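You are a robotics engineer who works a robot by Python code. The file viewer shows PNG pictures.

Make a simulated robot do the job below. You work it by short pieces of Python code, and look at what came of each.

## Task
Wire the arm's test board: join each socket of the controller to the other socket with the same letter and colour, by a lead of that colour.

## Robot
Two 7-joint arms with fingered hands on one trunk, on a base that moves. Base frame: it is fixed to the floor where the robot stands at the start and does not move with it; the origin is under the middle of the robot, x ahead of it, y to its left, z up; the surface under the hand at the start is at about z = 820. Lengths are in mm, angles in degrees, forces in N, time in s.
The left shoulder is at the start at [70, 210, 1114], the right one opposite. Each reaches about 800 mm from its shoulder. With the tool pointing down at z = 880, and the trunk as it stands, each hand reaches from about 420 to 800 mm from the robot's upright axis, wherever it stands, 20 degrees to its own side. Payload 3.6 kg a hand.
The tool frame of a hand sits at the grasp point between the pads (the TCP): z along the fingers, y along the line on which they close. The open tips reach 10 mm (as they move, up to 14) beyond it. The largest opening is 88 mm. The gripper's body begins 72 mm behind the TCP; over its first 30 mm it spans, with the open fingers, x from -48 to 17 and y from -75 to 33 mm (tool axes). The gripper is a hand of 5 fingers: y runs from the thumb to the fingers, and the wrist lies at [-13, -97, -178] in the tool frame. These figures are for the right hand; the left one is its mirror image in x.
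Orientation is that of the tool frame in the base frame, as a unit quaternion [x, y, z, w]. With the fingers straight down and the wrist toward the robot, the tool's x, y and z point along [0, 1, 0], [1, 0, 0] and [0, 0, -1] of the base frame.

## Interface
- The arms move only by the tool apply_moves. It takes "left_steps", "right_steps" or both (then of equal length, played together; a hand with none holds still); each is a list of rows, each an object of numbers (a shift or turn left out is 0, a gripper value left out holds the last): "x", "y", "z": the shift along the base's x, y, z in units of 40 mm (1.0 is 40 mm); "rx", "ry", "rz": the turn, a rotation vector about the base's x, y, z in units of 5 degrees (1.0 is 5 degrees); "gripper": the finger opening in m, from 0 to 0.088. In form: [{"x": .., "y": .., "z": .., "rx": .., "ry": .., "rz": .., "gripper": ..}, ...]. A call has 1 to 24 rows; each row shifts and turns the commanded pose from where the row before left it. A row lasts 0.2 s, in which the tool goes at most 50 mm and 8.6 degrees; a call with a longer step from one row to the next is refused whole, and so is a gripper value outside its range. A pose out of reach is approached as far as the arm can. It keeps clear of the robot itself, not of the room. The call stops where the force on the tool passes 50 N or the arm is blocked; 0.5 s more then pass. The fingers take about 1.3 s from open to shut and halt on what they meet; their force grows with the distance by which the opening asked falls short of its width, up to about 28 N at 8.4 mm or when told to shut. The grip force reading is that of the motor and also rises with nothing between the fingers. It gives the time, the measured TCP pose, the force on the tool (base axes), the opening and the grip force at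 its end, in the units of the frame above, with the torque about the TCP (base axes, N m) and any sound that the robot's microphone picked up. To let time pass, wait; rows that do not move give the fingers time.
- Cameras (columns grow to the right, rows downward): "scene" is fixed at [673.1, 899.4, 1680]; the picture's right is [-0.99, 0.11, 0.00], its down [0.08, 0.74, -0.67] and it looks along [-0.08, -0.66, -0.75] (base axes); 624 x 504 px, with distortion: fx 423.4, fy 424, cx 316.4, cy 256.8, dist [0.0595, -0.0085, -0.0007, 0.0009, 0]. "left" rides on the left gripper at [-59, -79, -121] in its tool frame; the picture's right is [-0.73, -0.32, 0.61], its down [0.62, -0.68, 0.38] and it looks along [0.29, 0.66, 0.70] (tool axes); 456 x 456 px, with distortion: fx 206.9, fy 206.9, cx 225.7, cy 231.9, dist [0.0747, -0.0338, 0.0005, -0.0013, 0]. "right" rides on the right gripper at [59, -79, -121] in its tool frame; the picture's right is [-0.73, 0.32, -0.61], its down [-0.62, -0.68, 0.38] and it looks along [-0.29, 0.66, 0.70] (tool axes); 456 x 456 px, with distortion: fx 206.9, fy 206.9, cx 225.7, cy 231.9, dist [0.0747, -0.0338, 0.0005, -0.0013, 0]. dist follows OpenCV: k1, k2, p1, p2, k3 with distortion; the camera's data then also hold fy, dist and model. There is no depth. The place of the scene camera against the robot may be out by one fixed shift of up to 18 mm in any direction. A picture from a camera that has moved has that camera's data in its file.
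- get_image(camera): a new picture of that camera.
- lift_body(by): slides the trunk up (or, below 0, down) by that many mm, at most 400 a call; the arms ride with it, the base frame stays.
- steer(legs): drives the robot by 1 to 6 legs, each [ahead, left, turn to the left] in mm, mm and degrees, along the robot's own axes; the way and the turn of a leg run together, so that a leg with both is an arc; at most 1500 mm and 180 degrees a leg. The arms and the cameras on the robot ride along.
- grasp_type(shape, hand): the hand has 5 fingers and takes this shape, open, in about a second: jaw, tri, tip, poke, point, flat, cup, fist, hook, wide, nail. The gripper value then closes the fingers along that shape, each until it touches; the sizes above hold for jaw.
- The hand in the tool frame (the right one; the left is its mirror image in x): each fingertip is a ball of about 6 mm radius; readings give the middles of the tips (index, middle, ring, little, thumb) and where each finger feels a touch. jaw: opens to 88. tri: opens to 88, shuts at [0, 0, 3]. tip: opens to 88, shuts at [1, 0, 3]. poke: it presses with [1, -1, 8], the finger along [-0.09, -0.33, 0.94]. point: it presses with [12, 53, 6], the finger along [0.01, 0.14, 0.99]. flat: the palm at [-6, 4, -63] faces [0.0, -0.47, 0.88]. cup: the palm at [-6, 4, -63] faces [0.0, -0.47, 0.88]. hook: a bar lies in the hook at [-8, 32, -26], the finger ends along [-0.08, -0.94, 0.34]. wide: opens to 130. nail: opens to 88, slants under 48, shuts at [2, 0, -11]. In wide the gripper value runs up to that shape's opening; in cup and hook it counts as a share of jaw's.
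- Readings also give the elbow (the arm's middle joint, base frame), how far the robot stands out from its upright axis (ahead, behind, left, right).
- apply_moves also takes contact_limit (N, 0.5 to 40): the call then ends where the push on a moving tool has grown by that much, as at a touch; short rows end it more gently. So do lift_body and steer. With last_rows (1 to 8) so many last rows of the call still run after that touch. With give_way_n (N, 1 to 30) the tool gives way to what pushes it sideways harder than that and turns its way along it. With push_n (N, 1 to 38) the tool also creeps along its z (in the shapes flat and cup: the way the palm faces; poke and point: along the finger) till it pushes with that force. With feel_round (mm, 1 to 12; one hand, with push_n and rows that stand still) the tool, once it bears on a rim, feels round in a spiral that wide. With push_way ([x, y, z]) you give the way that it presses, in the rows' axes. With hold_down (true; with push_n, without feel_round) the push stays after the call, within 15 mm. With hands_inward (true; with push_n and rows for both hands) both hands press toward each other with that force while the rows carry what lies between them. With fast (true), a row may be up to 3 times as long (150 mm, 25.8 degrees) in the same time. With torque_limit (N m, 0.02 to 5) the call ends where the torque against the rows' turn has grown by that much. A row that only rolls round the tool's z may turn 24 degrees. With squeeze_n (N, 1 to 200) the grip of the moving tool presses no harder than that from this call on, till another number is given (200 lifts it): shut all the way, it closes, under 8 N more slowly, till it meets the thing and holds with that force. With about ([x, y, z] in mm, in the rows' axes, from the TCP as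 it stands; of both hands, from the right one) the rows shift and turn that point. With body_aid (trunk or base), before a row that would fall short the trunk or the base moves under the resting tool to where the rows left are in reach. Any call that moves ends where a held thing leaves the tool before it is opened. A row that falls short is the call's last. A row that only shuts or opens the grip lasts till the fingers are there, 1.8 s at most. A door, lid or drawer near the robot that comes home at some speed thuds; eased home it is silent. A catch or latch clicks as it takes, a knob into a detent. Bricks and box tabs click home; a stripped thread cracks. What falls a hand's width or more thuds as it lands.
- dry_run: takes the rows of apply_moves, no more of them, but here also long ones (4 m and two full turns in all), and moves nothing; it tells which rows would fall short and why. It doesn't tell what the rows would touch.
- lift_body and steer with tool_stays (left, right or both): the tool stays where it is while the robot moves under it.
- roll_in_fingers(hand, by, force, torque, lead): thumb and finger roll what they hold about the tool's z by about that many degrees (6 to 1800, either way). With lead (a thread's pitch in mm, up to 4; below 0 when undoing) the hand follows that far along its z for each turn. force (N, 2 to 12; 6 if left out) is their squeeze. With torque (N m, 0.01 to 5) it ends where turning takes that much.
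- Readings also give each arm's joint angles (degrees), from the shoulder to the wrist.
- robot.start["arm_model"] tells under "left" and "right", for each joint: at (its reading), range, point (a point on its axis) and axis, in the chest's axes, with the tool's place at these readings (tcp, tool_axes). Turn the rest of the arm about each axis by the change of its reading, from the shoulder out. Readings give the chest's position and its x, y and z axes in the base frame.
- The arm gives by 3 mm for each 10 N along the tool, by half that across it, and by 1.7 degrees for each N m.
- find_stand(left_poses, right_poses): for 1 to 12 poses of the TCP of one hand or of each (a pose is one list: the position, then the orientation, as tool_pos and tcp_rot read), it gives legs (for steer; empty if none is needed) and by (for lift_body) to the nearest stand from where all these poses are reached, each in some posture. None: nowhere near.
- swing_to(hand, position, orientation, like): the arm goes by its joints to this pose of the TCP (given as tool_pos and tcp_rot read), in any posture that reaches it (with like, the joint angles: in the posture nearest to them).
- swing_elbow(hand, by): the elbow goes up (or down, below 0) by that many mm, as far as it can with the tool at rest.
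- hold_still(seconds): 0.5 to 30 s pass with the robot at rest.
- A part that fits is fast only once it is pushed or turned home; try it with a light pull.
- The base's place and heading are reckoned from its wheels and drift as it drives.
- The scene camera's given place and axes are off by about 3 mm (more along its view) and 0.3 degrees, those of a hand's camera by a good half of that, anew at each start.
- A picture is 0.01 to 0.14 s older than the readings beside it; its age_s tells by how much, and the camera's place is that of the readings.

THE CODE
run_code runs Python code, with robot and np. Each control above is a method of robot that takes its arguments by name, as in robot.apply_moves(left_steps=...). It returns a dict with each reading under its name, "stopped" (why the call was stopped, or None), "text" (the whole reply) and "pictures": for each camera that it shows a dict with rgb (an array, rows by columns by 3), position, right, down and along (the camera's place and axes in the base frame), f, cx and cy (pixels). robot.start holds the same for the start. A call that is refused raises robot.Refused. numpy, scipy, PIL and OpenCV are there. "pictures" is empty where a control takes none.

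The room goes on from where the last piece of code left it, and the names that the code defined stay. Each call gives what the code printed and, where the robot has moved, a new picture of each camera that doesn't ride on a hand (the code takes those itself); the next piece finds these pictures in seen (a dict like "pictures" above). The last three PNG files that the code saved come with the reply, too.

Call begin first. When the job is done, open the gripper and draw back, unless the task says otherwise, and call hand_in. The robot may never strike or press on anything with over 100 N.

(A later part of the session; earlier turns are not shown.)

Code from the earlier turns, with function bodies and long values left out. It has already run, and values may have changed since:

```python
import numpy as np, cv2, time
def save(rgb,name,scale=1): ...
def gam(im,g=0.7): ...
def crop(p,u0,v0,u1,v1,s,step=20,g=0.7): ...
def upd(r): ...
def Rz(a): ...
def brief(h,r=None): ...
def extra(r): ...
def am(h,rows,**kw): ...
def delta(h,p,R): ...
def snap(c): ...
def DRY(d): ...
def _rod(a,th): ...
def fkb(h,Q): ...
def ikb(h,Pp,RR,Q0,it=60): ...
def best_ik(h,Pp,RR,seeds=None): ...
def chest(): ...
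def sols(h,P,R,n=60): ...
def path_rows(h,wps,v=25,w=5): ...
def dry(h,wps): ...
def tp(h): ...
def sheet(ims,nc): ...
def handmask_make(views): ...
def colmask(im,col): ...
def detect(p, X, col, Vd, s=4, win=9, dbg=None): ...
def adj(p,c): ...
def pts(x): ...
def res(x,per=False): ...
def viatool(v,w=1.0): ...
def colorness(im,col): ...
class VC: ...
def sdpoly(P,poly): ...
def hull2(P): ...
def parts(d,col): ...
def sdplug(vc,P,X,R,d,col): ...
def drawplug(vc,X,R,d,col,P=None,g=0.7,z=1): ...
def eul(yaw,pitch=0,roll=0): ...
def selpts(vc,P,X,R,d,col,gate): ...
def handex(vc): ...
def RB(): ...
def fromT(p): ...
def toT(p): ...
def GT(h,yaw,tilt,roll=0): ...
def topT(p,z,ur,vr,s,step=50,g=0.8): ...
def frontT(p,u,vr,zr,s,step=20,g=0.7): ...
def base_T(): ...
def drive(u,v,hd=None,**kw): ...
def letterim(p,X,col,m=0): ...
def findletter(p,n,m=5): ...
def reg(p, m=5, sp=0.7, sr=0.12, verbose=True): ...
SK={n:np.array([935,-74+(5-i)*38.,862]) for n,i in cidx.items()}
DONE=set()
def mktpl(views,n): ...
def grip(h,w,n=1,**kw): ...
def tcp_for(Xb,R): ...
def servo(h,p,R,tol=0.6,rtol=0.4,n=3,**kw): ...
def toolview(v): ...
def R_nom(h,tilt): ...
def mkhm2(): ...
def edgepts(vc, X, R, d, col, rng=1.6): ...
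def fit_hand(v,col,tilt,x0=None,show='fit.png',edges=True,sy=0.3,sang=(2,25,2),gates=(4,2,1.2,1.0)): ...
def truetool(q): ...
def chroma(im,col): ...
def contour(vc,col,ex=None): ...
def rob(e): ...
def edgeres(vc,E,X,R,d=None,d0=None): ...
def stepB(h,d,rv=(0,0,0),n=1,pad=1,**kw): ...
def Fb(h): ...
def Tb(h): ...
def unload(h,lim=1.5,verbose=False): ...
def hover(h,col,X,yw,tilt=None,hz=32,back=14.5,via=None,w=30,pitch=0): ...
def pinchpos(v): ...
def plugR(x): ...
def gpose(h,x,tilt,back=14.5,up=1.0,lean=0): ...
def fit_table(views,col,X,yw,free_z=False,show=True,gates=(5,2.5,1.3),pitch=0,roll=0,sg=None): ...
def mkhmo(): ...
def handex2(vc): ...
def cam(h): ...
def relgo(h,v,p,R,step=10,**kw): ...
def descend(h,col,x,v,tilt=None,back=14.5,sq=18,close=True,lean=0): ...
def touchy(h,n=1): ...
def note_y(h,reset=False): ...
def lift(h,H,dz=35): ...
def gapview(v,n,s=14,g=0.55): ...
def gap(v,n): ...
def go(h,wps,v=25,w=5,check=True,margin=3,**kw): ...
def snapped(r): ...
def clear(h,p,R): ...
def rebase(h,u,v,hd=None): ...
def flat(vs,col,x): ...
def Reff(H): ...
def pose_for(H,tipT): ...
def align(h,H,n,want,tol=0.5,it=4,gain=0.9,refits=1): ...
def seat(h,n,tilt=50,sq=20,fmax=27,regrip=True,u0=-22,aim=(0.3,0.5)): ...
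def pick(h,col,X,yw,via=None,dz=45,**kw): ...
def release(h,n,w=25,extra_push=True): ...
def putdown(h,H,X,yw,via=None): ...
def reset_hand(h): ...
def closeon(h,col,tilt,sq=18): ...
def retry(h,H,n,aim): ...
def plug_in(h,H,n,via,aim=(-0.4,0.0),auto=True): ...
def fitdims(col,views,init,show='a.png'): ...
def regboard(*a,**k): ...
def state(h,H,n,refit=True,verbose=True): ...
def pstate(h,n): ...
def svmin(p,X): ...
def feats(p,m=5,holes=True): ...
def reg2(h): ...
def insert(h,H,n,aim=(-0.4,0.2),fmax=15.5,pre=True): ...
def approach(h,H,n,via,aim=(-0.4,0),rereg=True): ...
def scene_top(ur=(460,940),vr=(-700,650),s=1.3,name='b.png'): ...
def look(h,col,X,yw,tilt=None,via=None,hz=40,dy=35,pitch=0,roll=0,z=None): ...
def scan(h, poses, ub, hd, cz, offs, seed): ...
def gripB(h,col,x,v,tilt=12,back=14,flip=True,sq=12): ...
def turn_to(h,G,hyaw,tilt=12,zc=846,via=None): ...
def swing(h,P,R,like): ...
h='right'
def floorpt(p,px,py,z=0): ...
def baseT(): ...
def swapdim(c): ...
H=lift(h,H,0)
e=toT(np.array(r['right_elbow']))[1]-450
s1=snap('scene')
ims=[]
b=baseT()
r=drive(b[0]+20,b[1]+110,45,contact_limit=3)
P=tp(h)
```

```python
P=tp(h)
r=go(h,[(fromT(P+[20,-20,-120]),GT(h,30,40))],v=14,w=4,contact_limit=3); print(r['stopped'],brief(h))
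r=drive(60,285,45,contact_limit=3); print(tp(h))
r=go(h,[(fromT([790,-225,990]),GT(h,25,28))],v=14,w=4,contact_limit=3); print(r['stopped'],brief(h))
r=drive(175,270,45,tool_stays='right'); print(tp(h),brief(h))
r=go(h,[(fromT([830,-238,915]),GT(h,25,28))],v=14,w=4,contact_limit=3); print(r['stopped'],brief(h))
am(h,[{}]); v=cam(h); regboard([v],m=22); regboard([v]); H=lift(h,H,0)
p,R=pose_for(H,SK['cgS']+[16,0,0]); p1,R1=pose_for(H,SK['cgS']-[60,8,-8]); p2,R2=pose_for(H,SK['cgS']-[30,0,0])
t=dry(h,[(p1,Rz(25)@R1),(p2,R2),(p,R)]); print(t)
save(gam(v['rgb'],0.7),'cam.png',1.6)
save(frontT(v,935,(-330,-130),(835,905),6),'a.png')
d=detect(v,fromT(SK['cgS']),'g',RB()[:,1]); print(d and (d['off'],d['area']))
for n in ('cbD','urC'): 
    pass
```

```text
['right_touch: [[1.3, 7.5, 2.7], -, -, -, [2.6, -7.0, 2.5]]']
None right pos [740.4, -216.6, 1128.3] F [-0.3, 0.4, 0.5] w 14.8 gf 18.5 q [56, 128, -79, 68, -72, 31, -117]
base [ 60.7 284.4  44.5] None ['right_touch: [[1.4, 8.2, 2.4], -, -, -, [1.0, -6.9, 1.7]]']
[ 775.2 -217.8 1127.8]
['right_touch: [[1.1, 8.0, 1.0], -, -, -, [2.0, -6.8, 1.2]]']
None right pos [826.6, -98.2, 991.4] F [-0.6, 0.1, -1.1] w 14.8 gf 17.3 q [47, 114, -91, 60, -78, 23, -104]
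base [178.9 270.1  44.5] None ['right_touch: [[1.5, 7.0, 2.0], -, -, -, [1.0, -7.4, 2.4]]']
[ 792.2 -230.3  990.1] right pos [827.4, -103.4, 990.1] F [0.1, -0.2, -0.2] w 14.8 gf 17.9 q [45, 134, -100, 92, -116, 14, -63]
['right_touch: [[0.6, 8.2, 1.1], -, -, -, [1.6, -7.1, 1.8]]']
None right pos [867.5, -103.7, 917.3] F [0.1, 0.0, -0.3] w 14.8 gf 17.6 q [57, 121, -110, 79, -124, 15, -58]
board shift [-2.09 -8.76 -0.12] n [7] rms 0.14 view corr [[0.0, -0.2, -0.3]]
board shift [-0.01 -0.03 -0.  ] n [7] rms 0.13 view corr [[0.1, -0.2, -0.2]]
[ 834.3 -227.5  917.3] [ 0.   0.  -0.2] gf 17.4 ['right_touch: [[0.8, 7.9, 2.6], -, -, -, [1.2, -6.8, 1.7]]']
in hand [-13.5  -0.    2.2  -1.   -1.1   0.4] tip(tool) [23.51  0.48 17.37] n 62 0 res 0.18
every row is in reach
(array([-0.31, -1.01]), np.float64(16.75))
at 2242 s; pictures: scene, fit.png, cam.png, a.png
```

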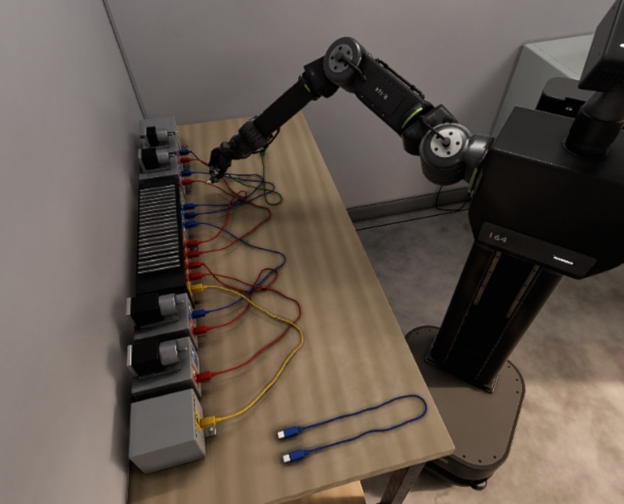

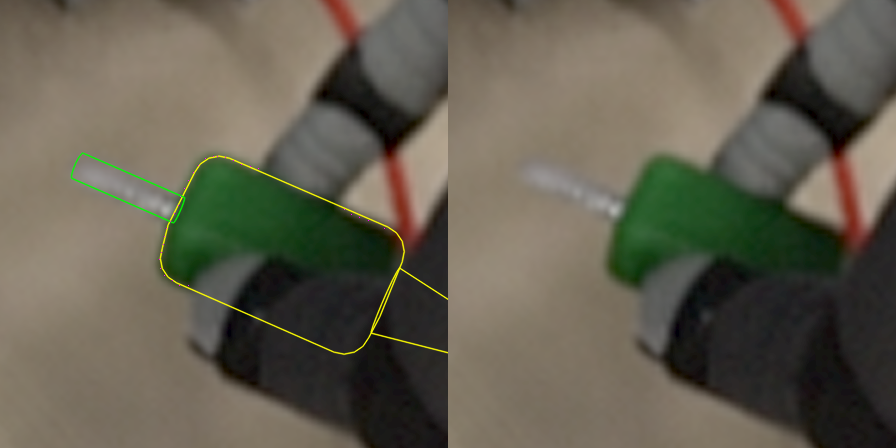

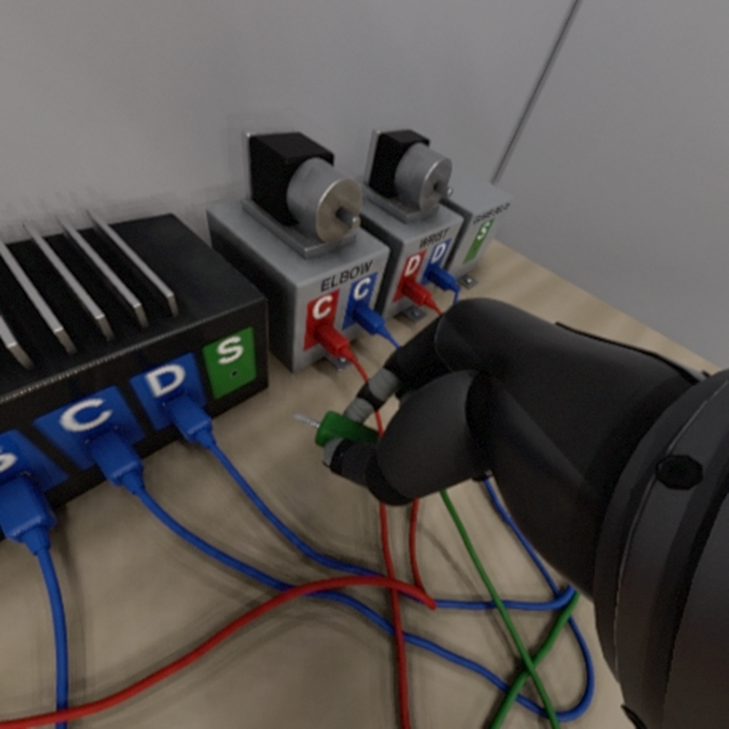

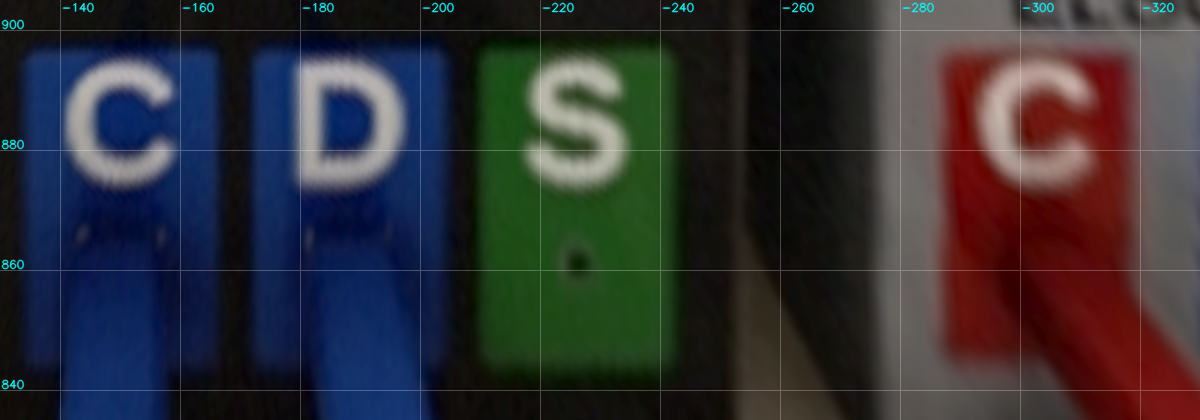

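```python
ok,H=plug_in(h,H,'cgS',[],auto=False)
print(ok,brief(h))
```

```text
['right_touch: [[0.4, 7.8, 1.5], -, -, -, [1.7, -7.1, 1.8]]']
['right_touch: [[0.9, 7.9, 1.9], -, -, -, [1.6, -7.1, 1.7]]']
right pos [908.5, -97.0, 866.4] F [0.1, 0.28, -0.19] w 14.8 gf 18.4 q [69, 105, -117, 66, -124, 38, -40]
board shift [ 0.8  -0.13 -0.14] n [7, 5] rms 0.12 view corr [[0.3, -0.7, 0.1], [-0.0, 0.8, -0.0]]
in hand [-13.5  -0.1   2.3  -1.5  -0.4   1.3] tip(tool) [23.3   0.55 17.72] n 65 0 res 0.17
tip-socket [-31.57  -0.28  -1.48] ypr [-1.3  0.3  1.5] F [ 0.1  0.3 -0.2]
tip-socket [-13.11   0.14  -1.14] ypr [-1.3  0.3  1.3] F [-0.5 -0.7 -0.2]
tip-socket [-12.93  -0.6    0.4 ] ypr [-1.3  0.3  1.3] F [ 0.5 -0.5 -0.1]
in hand [-13.3  -0.3   2.   -1.   -0.5   1.1] tip(tool) [23.3   0.18 17.41] n 61 0 res 0.25
tip-socket [-5.8  -0.3   0.07] ypr [-0.7  0.2  1.2] F [ 0.1  0.4 -0.2]
  tip [-4.7 -0.2  0.6] F [-0.1 -0.3 -0.1] x (0.7, 0.4)  
  tip [-3.2 -1.3  0.1] F [-0.1 -0.1 -0.4] x (1.4, 1.2)  
  tip [-1.5 -0.9  0.2] F [ 0.1 -0.1 -0.2] x (0.9, 0.6)  
  tip [ 0. -1. -0.] F [-0.  -0.1  0.1] x (1.2, 1.2)  
  tip [ 1.5 -0.2 -0.2] F [-0.2 -0.2 -0.2] x (1.3, 0.7)  
  tip [ 1.2 -1.  -0.2] F [-0.4 -0.4  0.2] x (0.4, 0.8)  
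  tip [ 3.5  0.1 -0.2] F [-1.8 -0.6  0.4] x (0.8, 0.4)  
  tip [ 5.3 -0.1  0.5] F [-3.8  0.   1. ] x (0.8, 0.9)  
  tip [ 7.5  0.3 -0.7] F [-2.9 -1.   0.7] x (0.9, 0.6)  
  tip [8.  0.2 0.4] F [-4.7 -0.5  0.4] x (0.7, 1.2)  
  tip [10.1 -1.  -0. ] F [-7.4 -0.2  1.4] x (0.9, -0.1)  
  tip [10.4 -0.4  1.6] F [-10.9   0.9   0.4] x (1.0, -0.2)  
  tip [11.2 -1.9  1.2] F [-13.8   2.5   1.3] x (1.0, 0.3)  
  tip [15.  -0.7 -0.7] F [-13.7   1.6   0.9] x (0.5, 0.5) SNAP 

final push [-13.7   1.6   0.9]
released; gap -0.9 []
True right pos [935.3, -91.3, 890.0] F [0.21, -0.14, -0.08] w 30.4 gf 0.0 q [71, 103, -112, 59, -118, 42, -50]
at 2281 s; pictures: scene, fit.png, ins.png, rel.png
```

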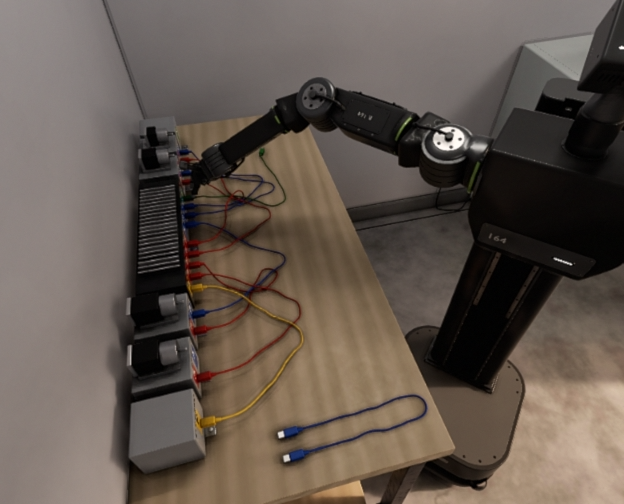

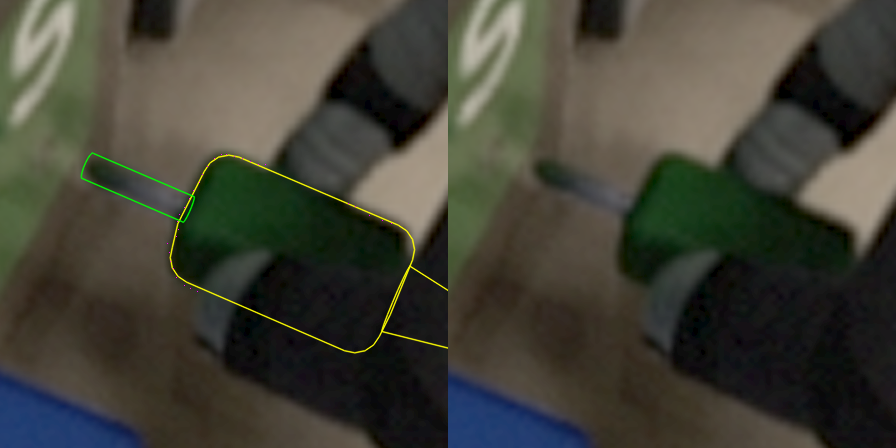

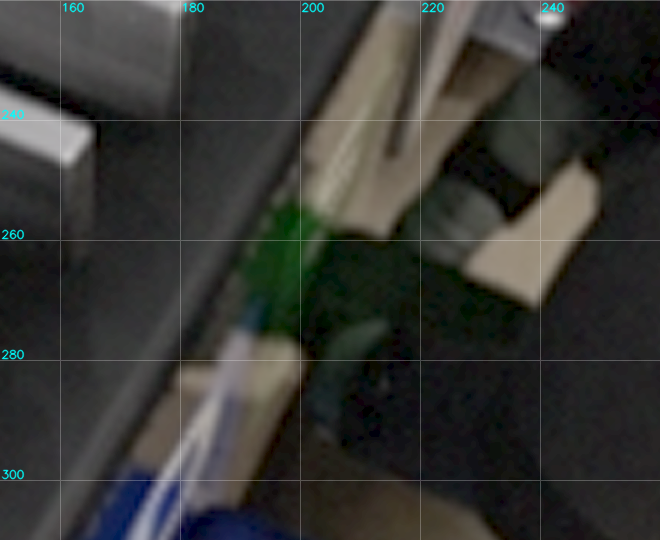

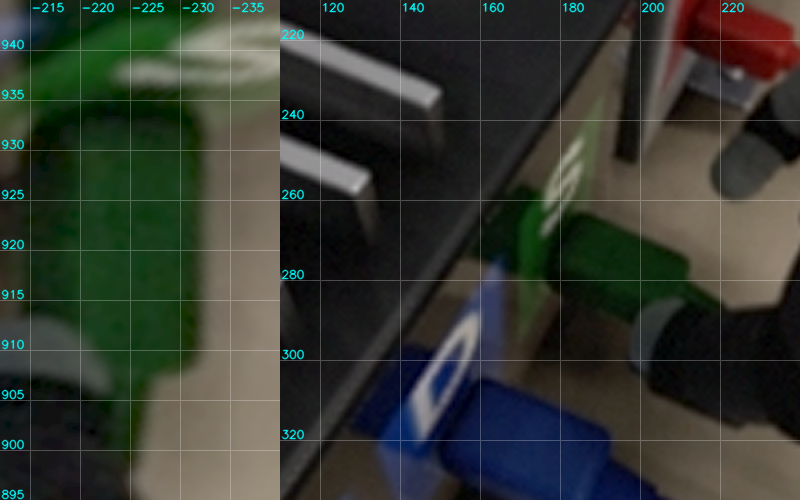

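```python
go(h,[(fromT([850,-228,935]),GT(h,0,28)),(fromT([760,-220,990]),GT(h,0,28))])
p=scene_top((460,940),(-700,0),1.9)
r=drive(185,20,45); print(tp(h))
am(h,[{}]); v=cam(h); regboard([v],m=20)
go(h,[(fromT([690,-420,920]),GT(h,-35,28))]); am(h,[{}]); v=cam(h); print(brief(h))
save(gam(v['rgb'],0.7),'cam.png',1.6); save(topT(v,827,(580,740),(-540,-380),4,20),'a.png')
```

```text
base [181.5  17.1  44.7] None []
[ 766.9 -478.5  990.9]
board shift [ 0.13 -1.83 -0.22] n [2] rms 0.21 view corr [[-0.1, 0.3, 0.4]]
right pos [753.7, -314.9, 920.1] F [0.34, -0.46, -0.12] w 30.7 gf 0.0 q [48, 126, -98, 114, -121, 74, 5]
at 2294 s; pictures: scene, b.png, cam.png, a.png
```

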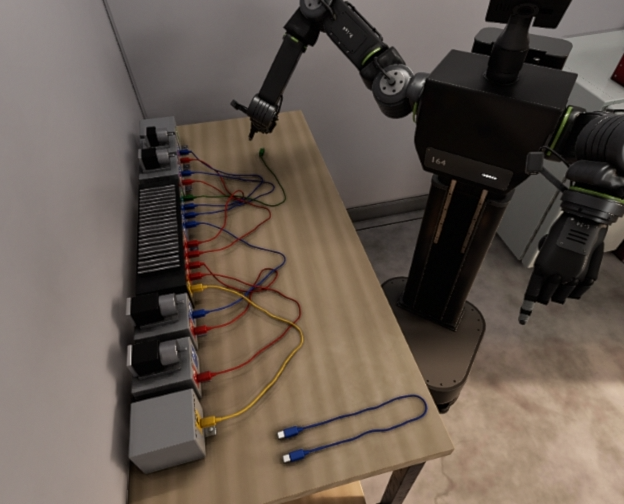

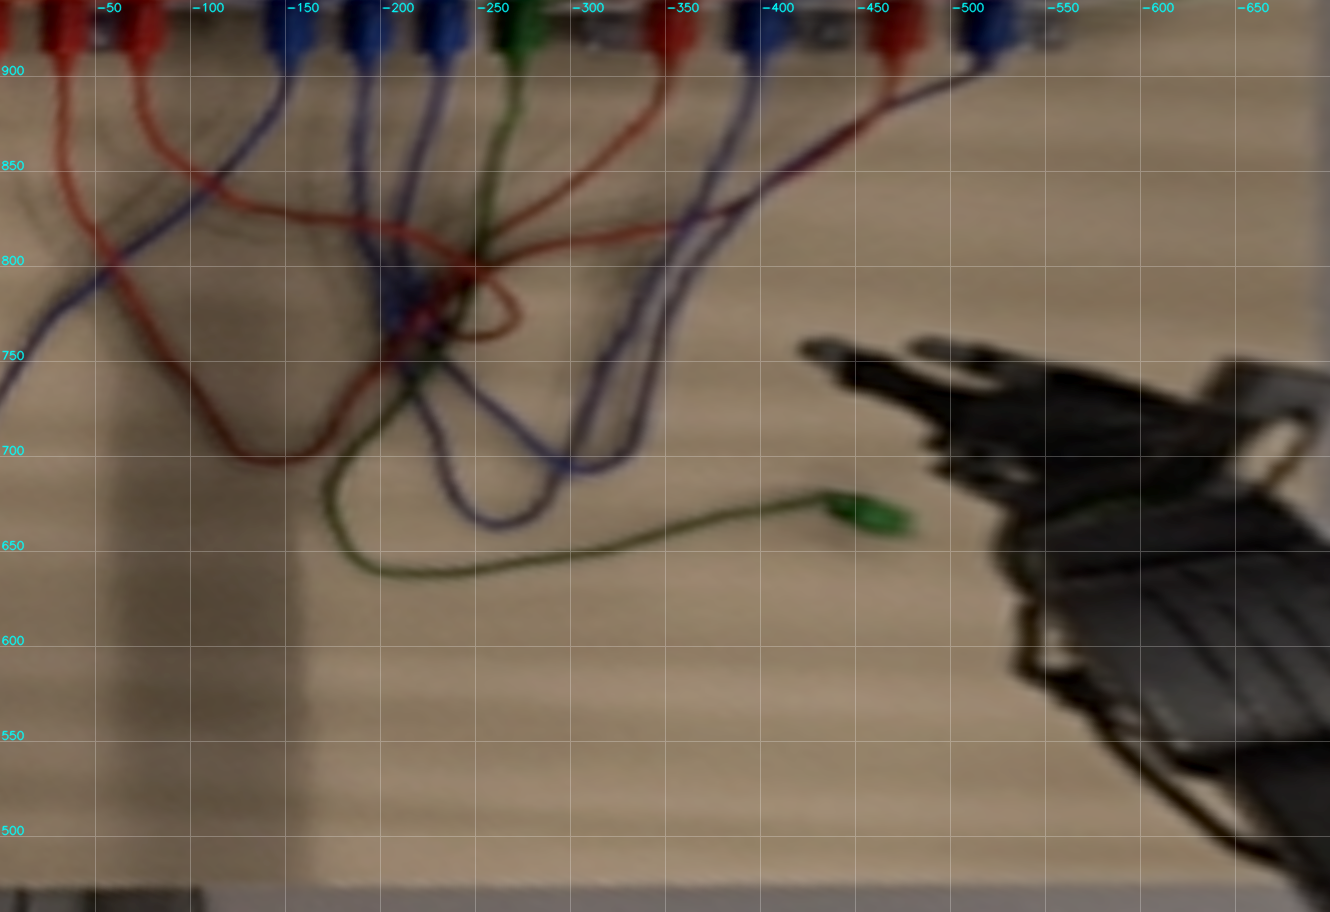

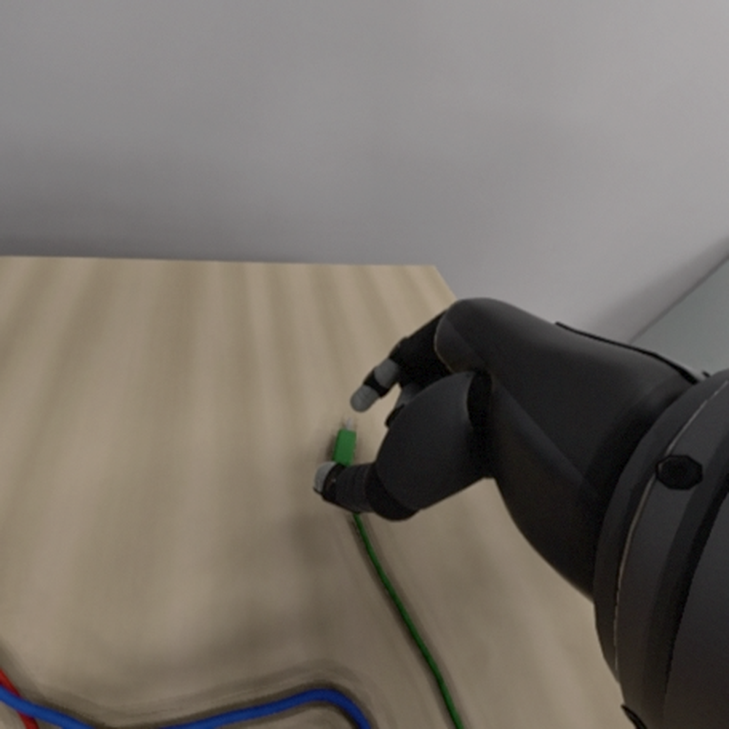

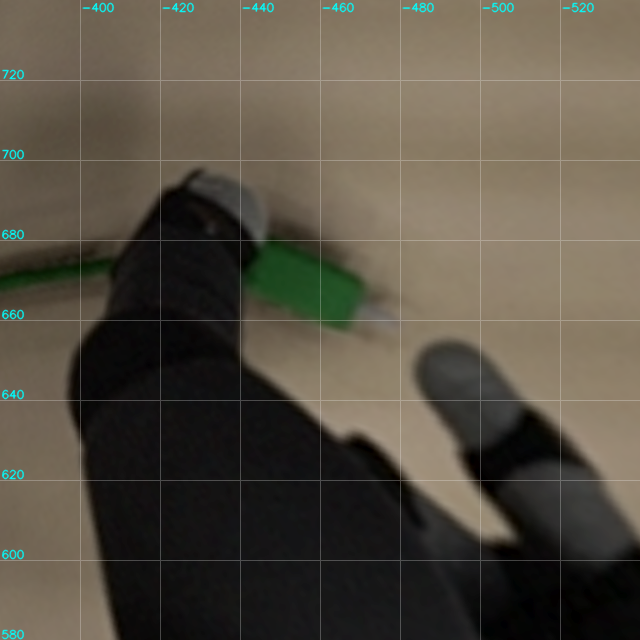

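```python
for wp in ([(fromT([670,-440,870]),GT(h,-77,28)),(fromT([680,-430,868]),GT(h,-112,28)),(fromT([670,-452,831]),GT(h,-112,28))],):
    t=dry(h,wp); print(t)
if 'every row' in t:
    vs,x=look(h,'g',[664,-467],-112,dy=-35); print(x,brief(h))
```

```text
every row is in reach
plug [ 665.3 -468.7  827.3 -114.3   -0.     0. ] n [174] res 0.34
plug [ 664.9 -468.1  825.3 -116.7    6.5   -4.4] n [160, 159] res 0.37
[ 664.94 -468.05  825.35 -116.66    6.45   -4.36] right pos [744.3, -321.0, 868.0] F [-0.42, 0.54, 0.52] w 30.7 gf 0.1 q [-24, 103, -55, 62, -40, 81, 19]
at 2302 s; pictures: scene, cam.png, tab.png
```

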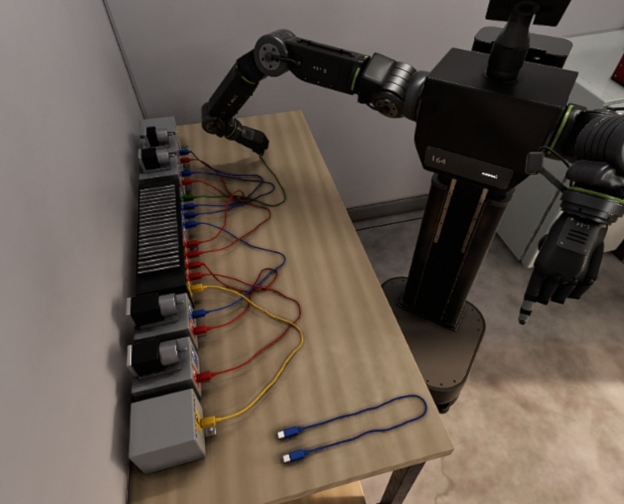

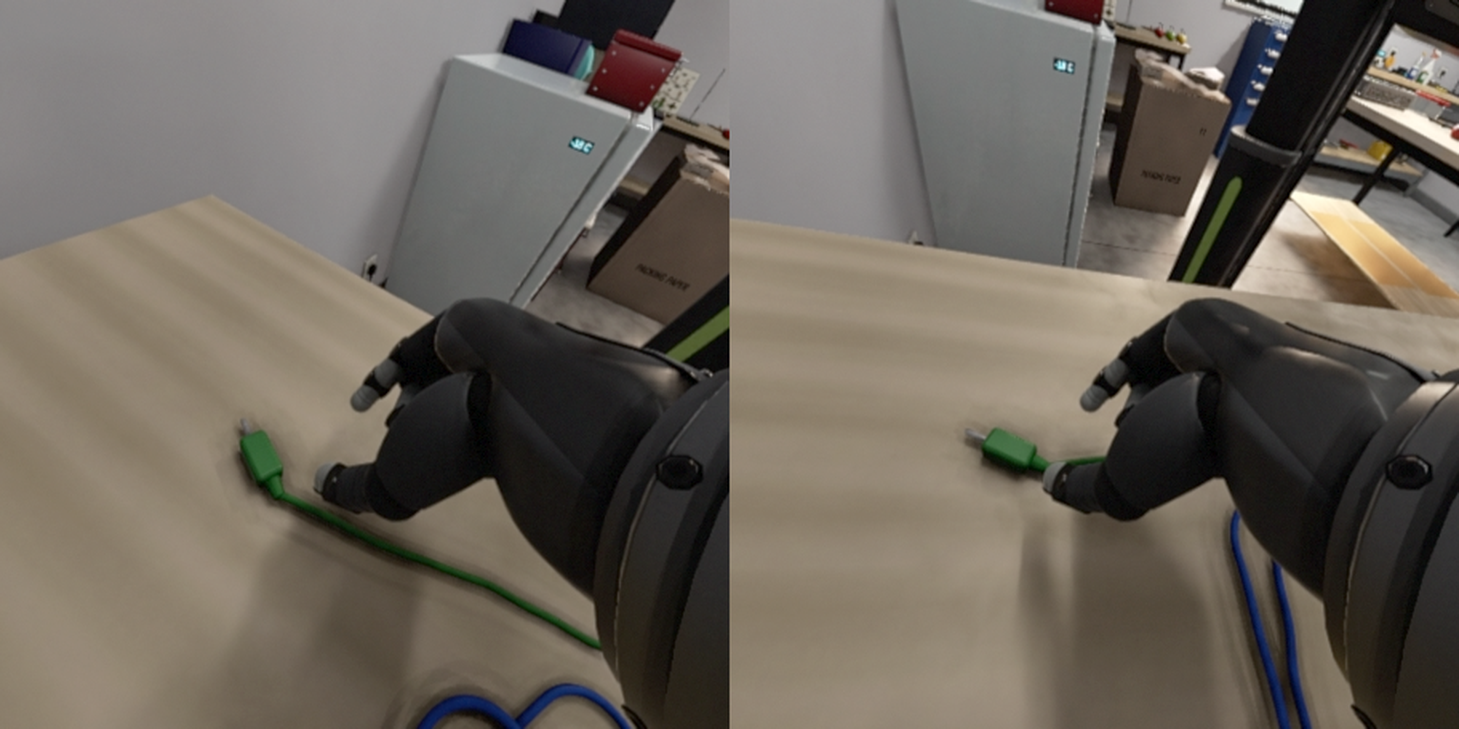

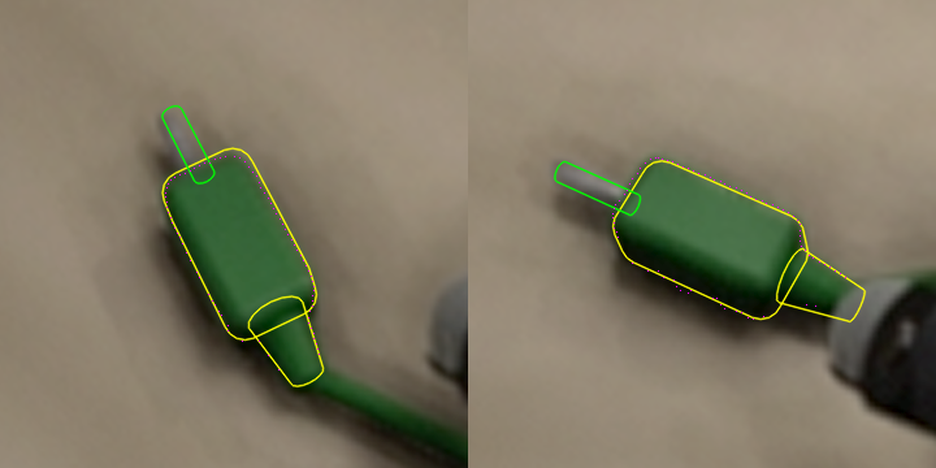

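```python
stepB(h,[0,0,15],n=2)
r=drive(198,-50,45,tool_stays='right'); print(tp(h),brief(h))
vs,x=look(h,'g',[665,-468],-114,dy=-35); print(x,brief(h))
for r0 in (60,90,120):
    xx=fit_table(vs,'g',[x[0],x[1],828.3],x[3],free_z=True,gates=(4,2,1.2),roll=r0,show=(r0==90))
save(np.hstack([crop(vs[0],130,255,200,325,8,g=0.8),crop(vs[1],135,255,215,325,8,g=0.8)]),'a.png')
```

```text
base [196.1 -53.3  45.2] None []
[ 680.1 -424.7  884.5] right pos [743.8, -322.1, 884.5] F [0.0, 0.1, -0.4] w 30.7 gf 0.0 q [-27, 116, -55, 83, -33, 72, 26]
plug [ 665.1 -467.9  827.3 -114.8    0.    -0. ] n [157] res 0.28
plug [ 665.7 -468.   828.1 -116.1    3.9   -5.7] n [154, 162] res 0.29
[ 665.65 -467.97  828.14 -116.07    3.94   -5.66] right pos [747.0, -319.4, 868.2] F [-0.13, 0.02, -0.26] w 30.7 gf 0.0 q [-28, 112, -52, 79, -34, 74, 28]
plug [ 667.4 -467.8  833.1 -112.    -9.1   45.7] n [141, 152] res 0.42
plug [ 666.1 -467.8  828.8 -114.8    1.8   97.8] n [153, 156] res 0.30
plug [ 666.  -467.9  828.4 -115.     2.8  102.3] n [151, 157] res 0.30
at 2313 s; pictures: scene, cam.png, tab.png, a.png
```

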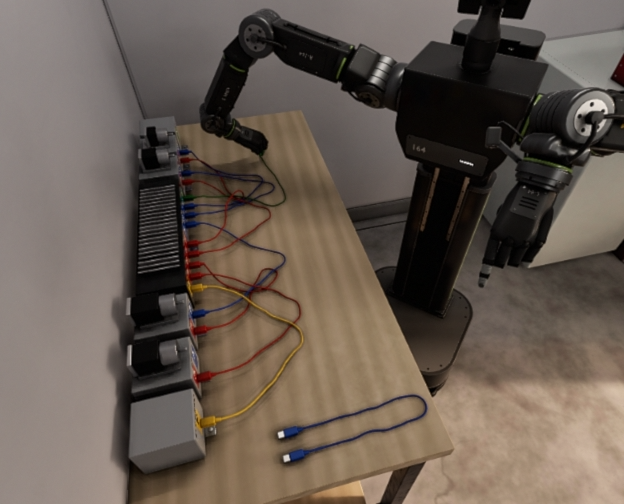

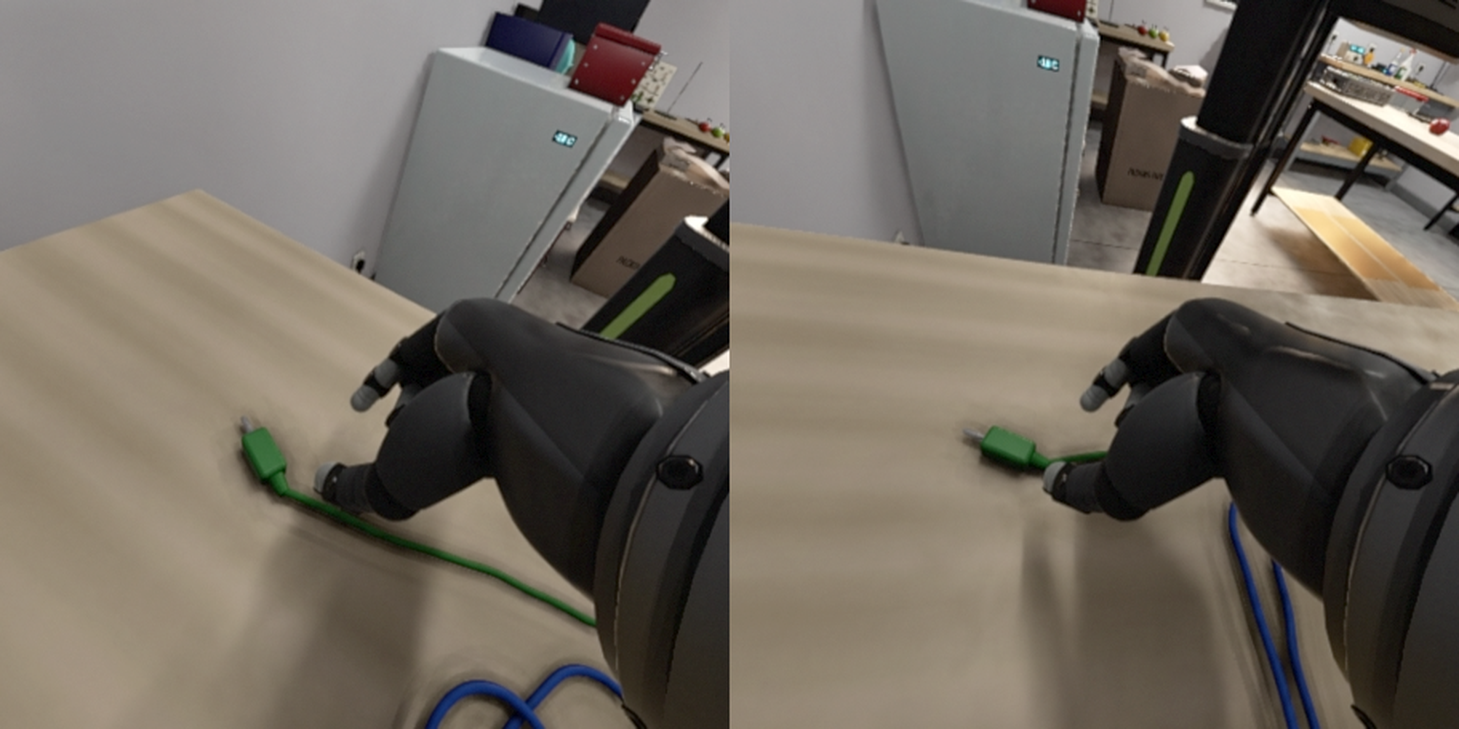

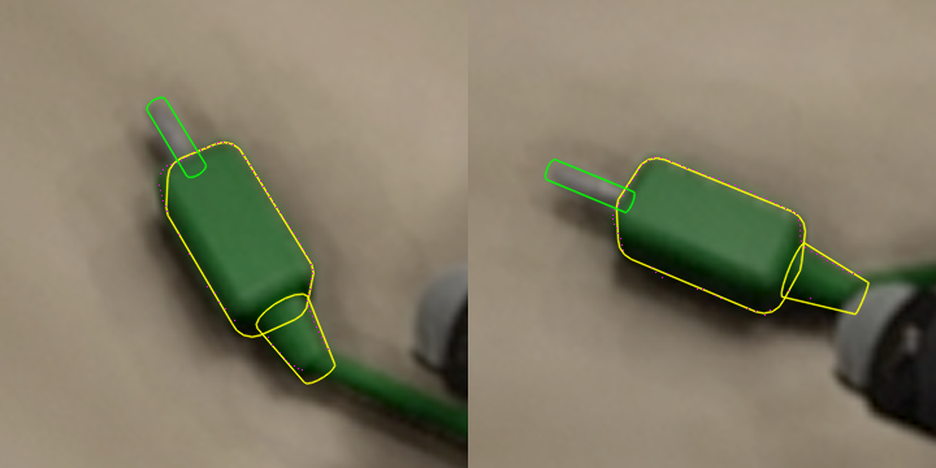

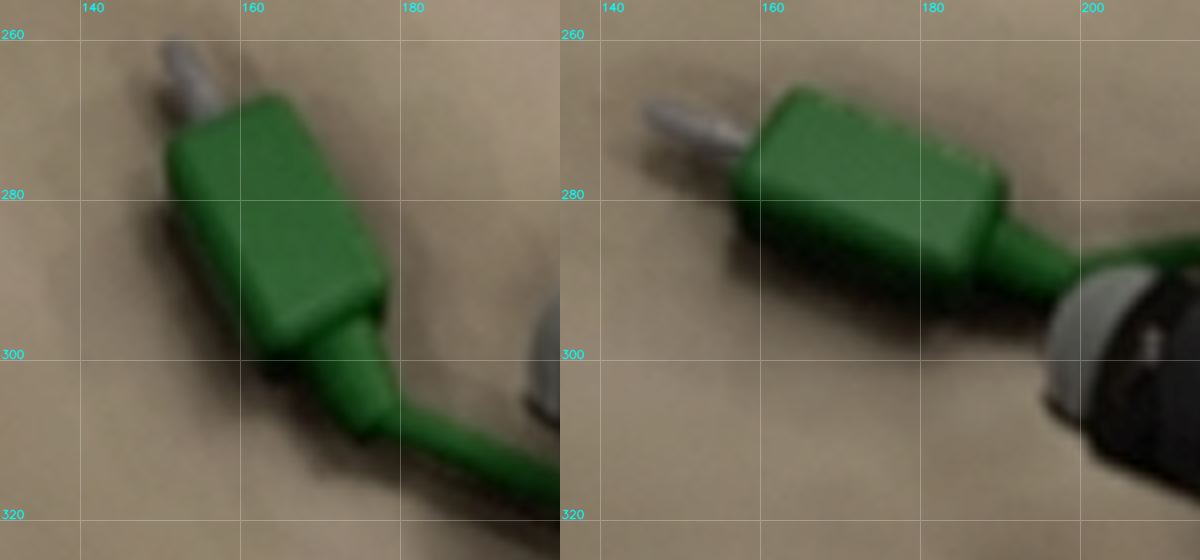

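```python
x=fit_table(vs[-1:],'g',[665.3,-468,827.7],-114.8,gates=(4,1.5,1.2),show=False)
H=descend(h,'g',x,vs[1])
H=lift(h,H,40)
print(brief(h))
```

```text
plug [ 665.2 -467.9  827.7 -115.     0.    -0. ] n [158] res 0.27
plug [ 665.9 -468.6  827.7 -114.2    0.    -0. ] n [119] res 0.23
down [ 672.1 -453.8  832.3] err [ 0.2 -0.2 -0.6] [-0.4  0.7  0. ] w 30.7
right pos [739.6, -352.0, 832.3] F [0.08, 0.09, 0.07] w 11.0 gf 17.7 q [-29, 105, -52, 74, -36, 72, 26] ['right_touch: [[0.2, 8.3, 2.4], -, -, -, [0.1, -7.3, 2.0]]']
in hand [-15.2   0.5   2.9   1.5   0.4   0. ] tip(tool) [24.31 -0.21 19.38] n 66 0 res 0.30
[ 672.6 -456.   872.5] [-0.1  0.4  0.2] gf 18.1 ['right_touch: [[-0.1, 8.0, 2.1], -, -, -, [0.2, -6.6, 2.0]]']
in hand [-15.2   0.5   3.2   0.5   0.4   0.1] tip(tool) [24.19  0.19 19.67] n 73 0 res 0.27
right pos [740.6, -354.1, 872.5] F [-0.2, 0.4, 0.2] w 10.9 gf 18.1 q [-26, 112, -59, 78, -32, 73, 22]
at 2326 s; pictures: scene, pre.png, fit.png
```

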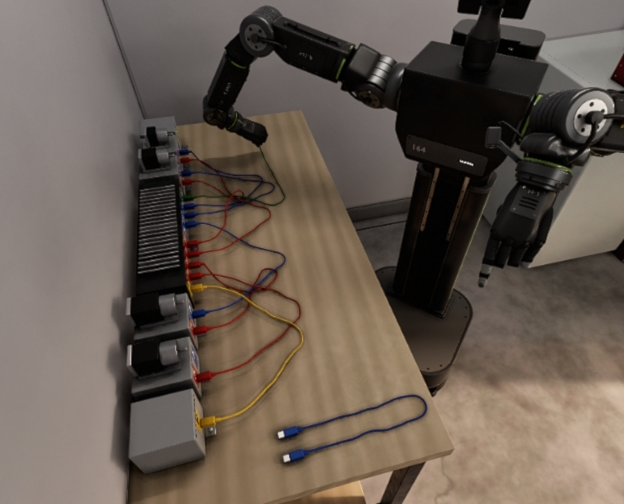

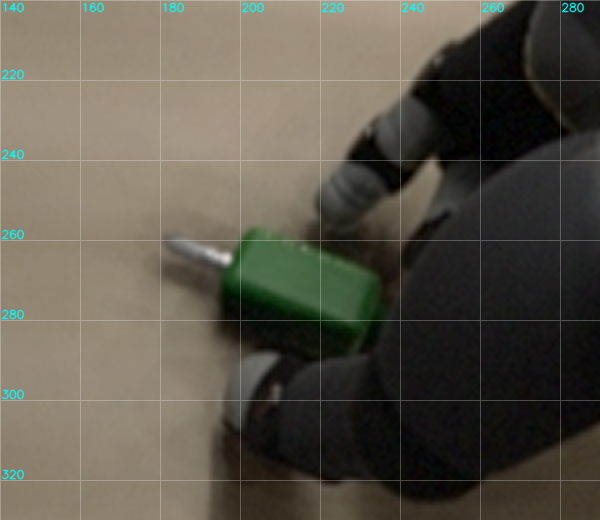

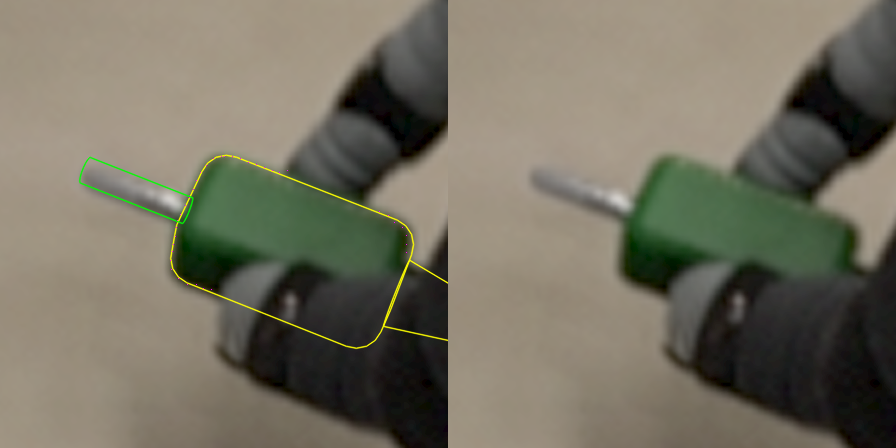

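```python
via=[(fromT([720,-500,895]),GT(h,-65,28)),(fromT([770,-545,900]),GT(h,-20,28)),(fromT([815,-560,895]),GT(h,15,28))]
p,R=pose_for(H,SK['ugS']+[16,0,0]); p1,R1=pose_for(H,SK['ugS']-[60,8,-8]); p2,R2=pose_for(H,SK['ugS']-[30,0,0])
t=dry(h,via+[(p1,Rz(25)@R1),(p2,R2),(p,R)]); print(t); assert 'every row' in t
print(clear(h,p1,Rz(25)@R1).round())
r=go(h,via,v=16,w=4,contact_limit=3); am(h,[{}]); print(r['stopped'],brief(h)); assert not r['stopped']
v=cam(h); regboard([v]); save(gam(v['rgb'],0.7),'cam.png',1.6)
d=detect(v,fromT(SK['ugS']),'g',RB()[:,1]); print(d and (d['off'],d['area']))
H=approach(h,H,'ugS',[])
```

```text
every row is in reach
[ 73. 269. 111. 661. 188.  66. 184.]
['right_touch: [[0.7, 7.3, 3.4], -, -, -, [1.5, -7.4, 1.5]]']
['right_touch: [[0.5, 7.9, 3.2], -, -, -, [0.6, -7.4, 2.5]]']
None right pos [894.1, -435.0, 894.4] F [0.37, -0.03, -0.2] w 10.9 gf 17.9 q [31, 119, -107, 88, -165, 17, 9]
board shift [ 0.66 -1.54 -0.01] n [2] rms 0.10 view corr [[-0.0, 0.1, 0.1]]
(array([0.13, 0.07]), np.float64(12.625))
['right_touch: [[0.5, 8.7, 3.6], -, -, -, [0.0, -6.9, 1.9]]']
['right_touch: [[1.3, 8.2, 3.0], -, -, -, [0.8, -6.8, 2.4]]']
right pos [953.7, -424.9, 867.4] F [-0.5, -0.12, -0.56] w 11.8 gf 18.3 q [30, 107, -97, 73, -124, 29, -20]
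board shift [0.7  0.08 0.  ] n [2, 2] rms 0.10 view corr [[0.2, -0.3, 0.2], [-0.1, 0.6, 0.2]]
in hand [-14.8   0.3   3.1   4.3   1.5   0.5] tip(tool) [23.48 -1.85 19.86] n 74 0 res 0.26
tip-socket [-32.29   1.49  -1.7 ] ypr [4.3 1.4 0.5] F [-0.5 -0.1 -0.6]
tip-socket [-14.39   0.14   0.72] ypr [2.6 0.4 0.5] F [ 0.3 -0.  -0.9]
at 2348 s; pictures: scene, cam.png, fit.png
```

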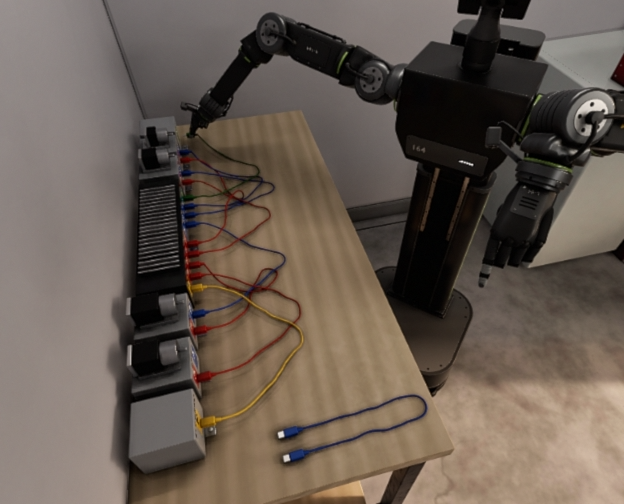

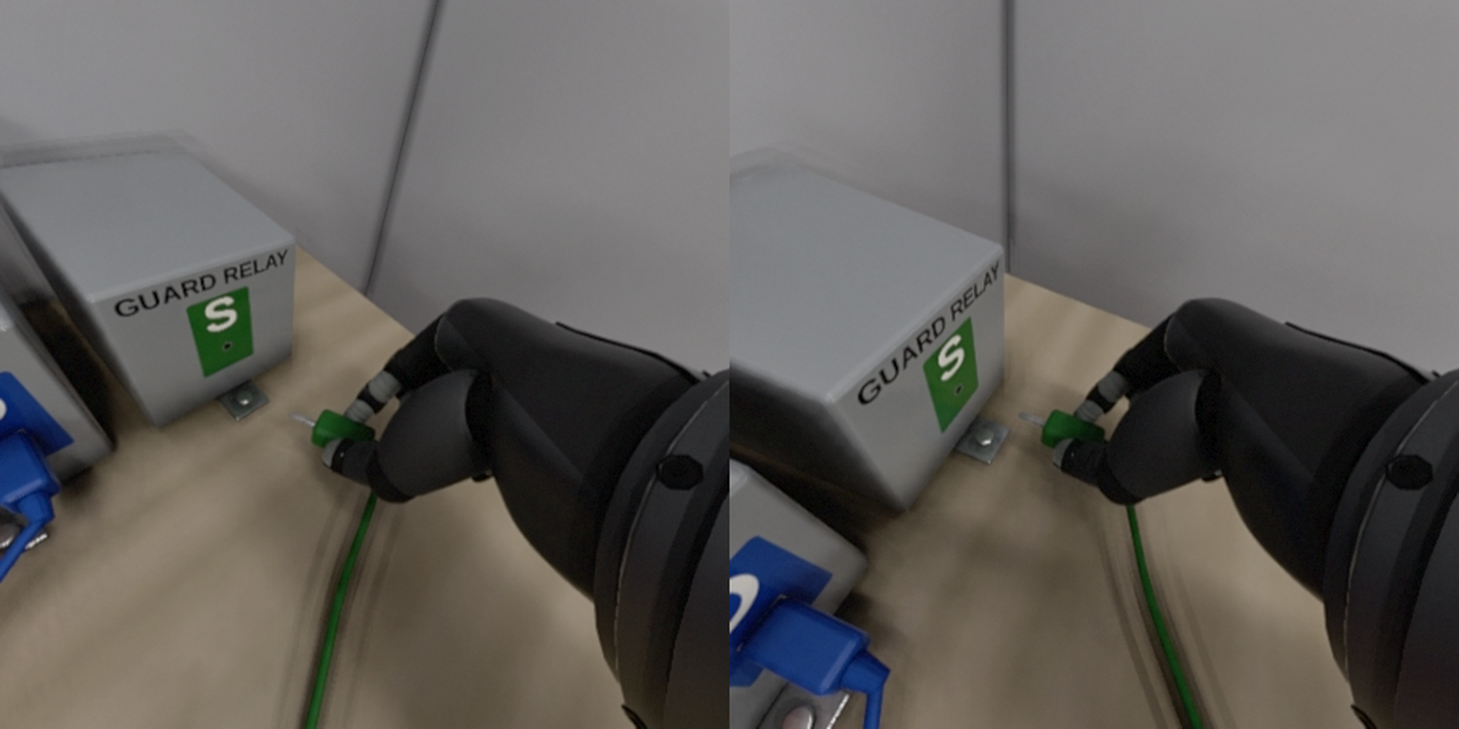

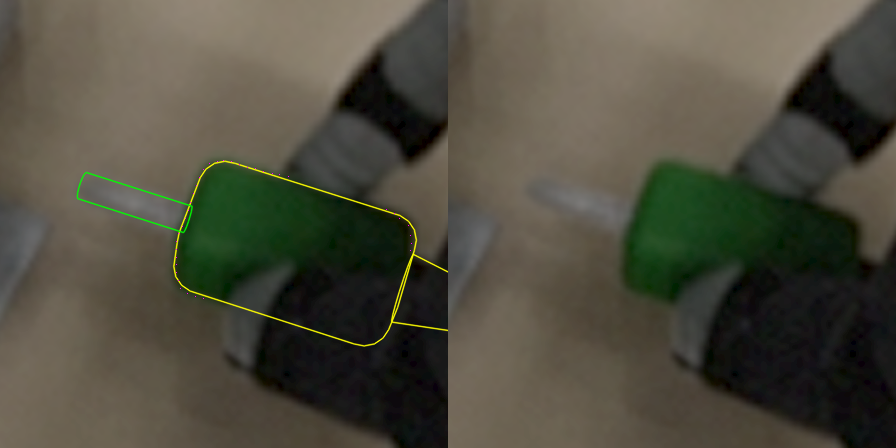

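```python
aim=(-0.4,0.0); n='ugS'
ok,H,why,tip=insert(h,H,n,aim)
for da in [(-0.6,-1.1),(0.6,1.1)]:
    if why!='rim': break
    print('RETRY',da); ok,H,why,tip=retry(h,H,n,tuple(np.array(aim)+da))
if ok:
    release(h,n); DONE.add(n); grip(h,30)
print(ok,why,brief(h))
```

```text
in hand [-15.5   0.2   3.   -0.5  -0.8   0.5] tip(tool) [24.87  0.43 19.13] n 79 0 res 0.21
tip-socket [-4.42 -2.7   1.51] ypr [-2.2 -1.9  0.6] F [-0.1 -0.2  0.3]
tip-socket [-4.11 -1.32  0.91] ypr [-0.5 -0.3  0.6] F [-0.  -0.2  0.7]
tip-socket [-4.65 -0.4  -0.45] ypr [-0.6 -0.4  0.5] F [ 0.6 -0.7 -0.1]
  tip [-2.6 -0.7 -1.3] F [ 0.1  0.1 -0.2] x (0.5, 1.5)  
  tip [-2.9  0.2  0.3] F [ 0.   0.3 -0. ] x (1.1, 1.1)  
  tip [-1.  -0.2  1.2] F [-0.1  0.4  0.3] x (1.4, 0.9)  
  tip [ 0.6 -0.3  0.3] F [-0.   0.  -0.3] x (1.6, 0.0)  
  tip [ 2.  -0.2 -1.2] F [-1.6 -0.1 -0. ] x (-0.3, -2.2)  
  tip [ 2.9 -0.7  0.6] F [-3.9 -0.   0.2] x (-0.7, -1.6)  
  tip [ 3.3 -0.6  1.4] F [-6.3  0.4  0.4] x (1.1, -0.6)  
  tip [ 3.7 -1.3  0.8] F [-10.   -0.2   1.6] x (0.5, -0.8)  
  tip [ 4.1 -1.2  1.2] F [-13.5  -0.7   2.4] x (-0.5, -1.1)  
  tip [ 5.8 -0.8  3.7] F [-15.5  -0.1   3.6] x (-0.2, -0.8)  
  tip [ 7.6 -1.3  5.8] F [-16.5  -0.9   5.2] x (0.3, -0.5)  
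force
False force right pos [992.6, -419.4, 873.5] F [-16.21, -3.13, 5.19] w 11.3 gf 17.6 q [30, 100, -91, 60, -109, 31, -40]
at 2365 s; pictures: scene, fit.png, ins.png
```

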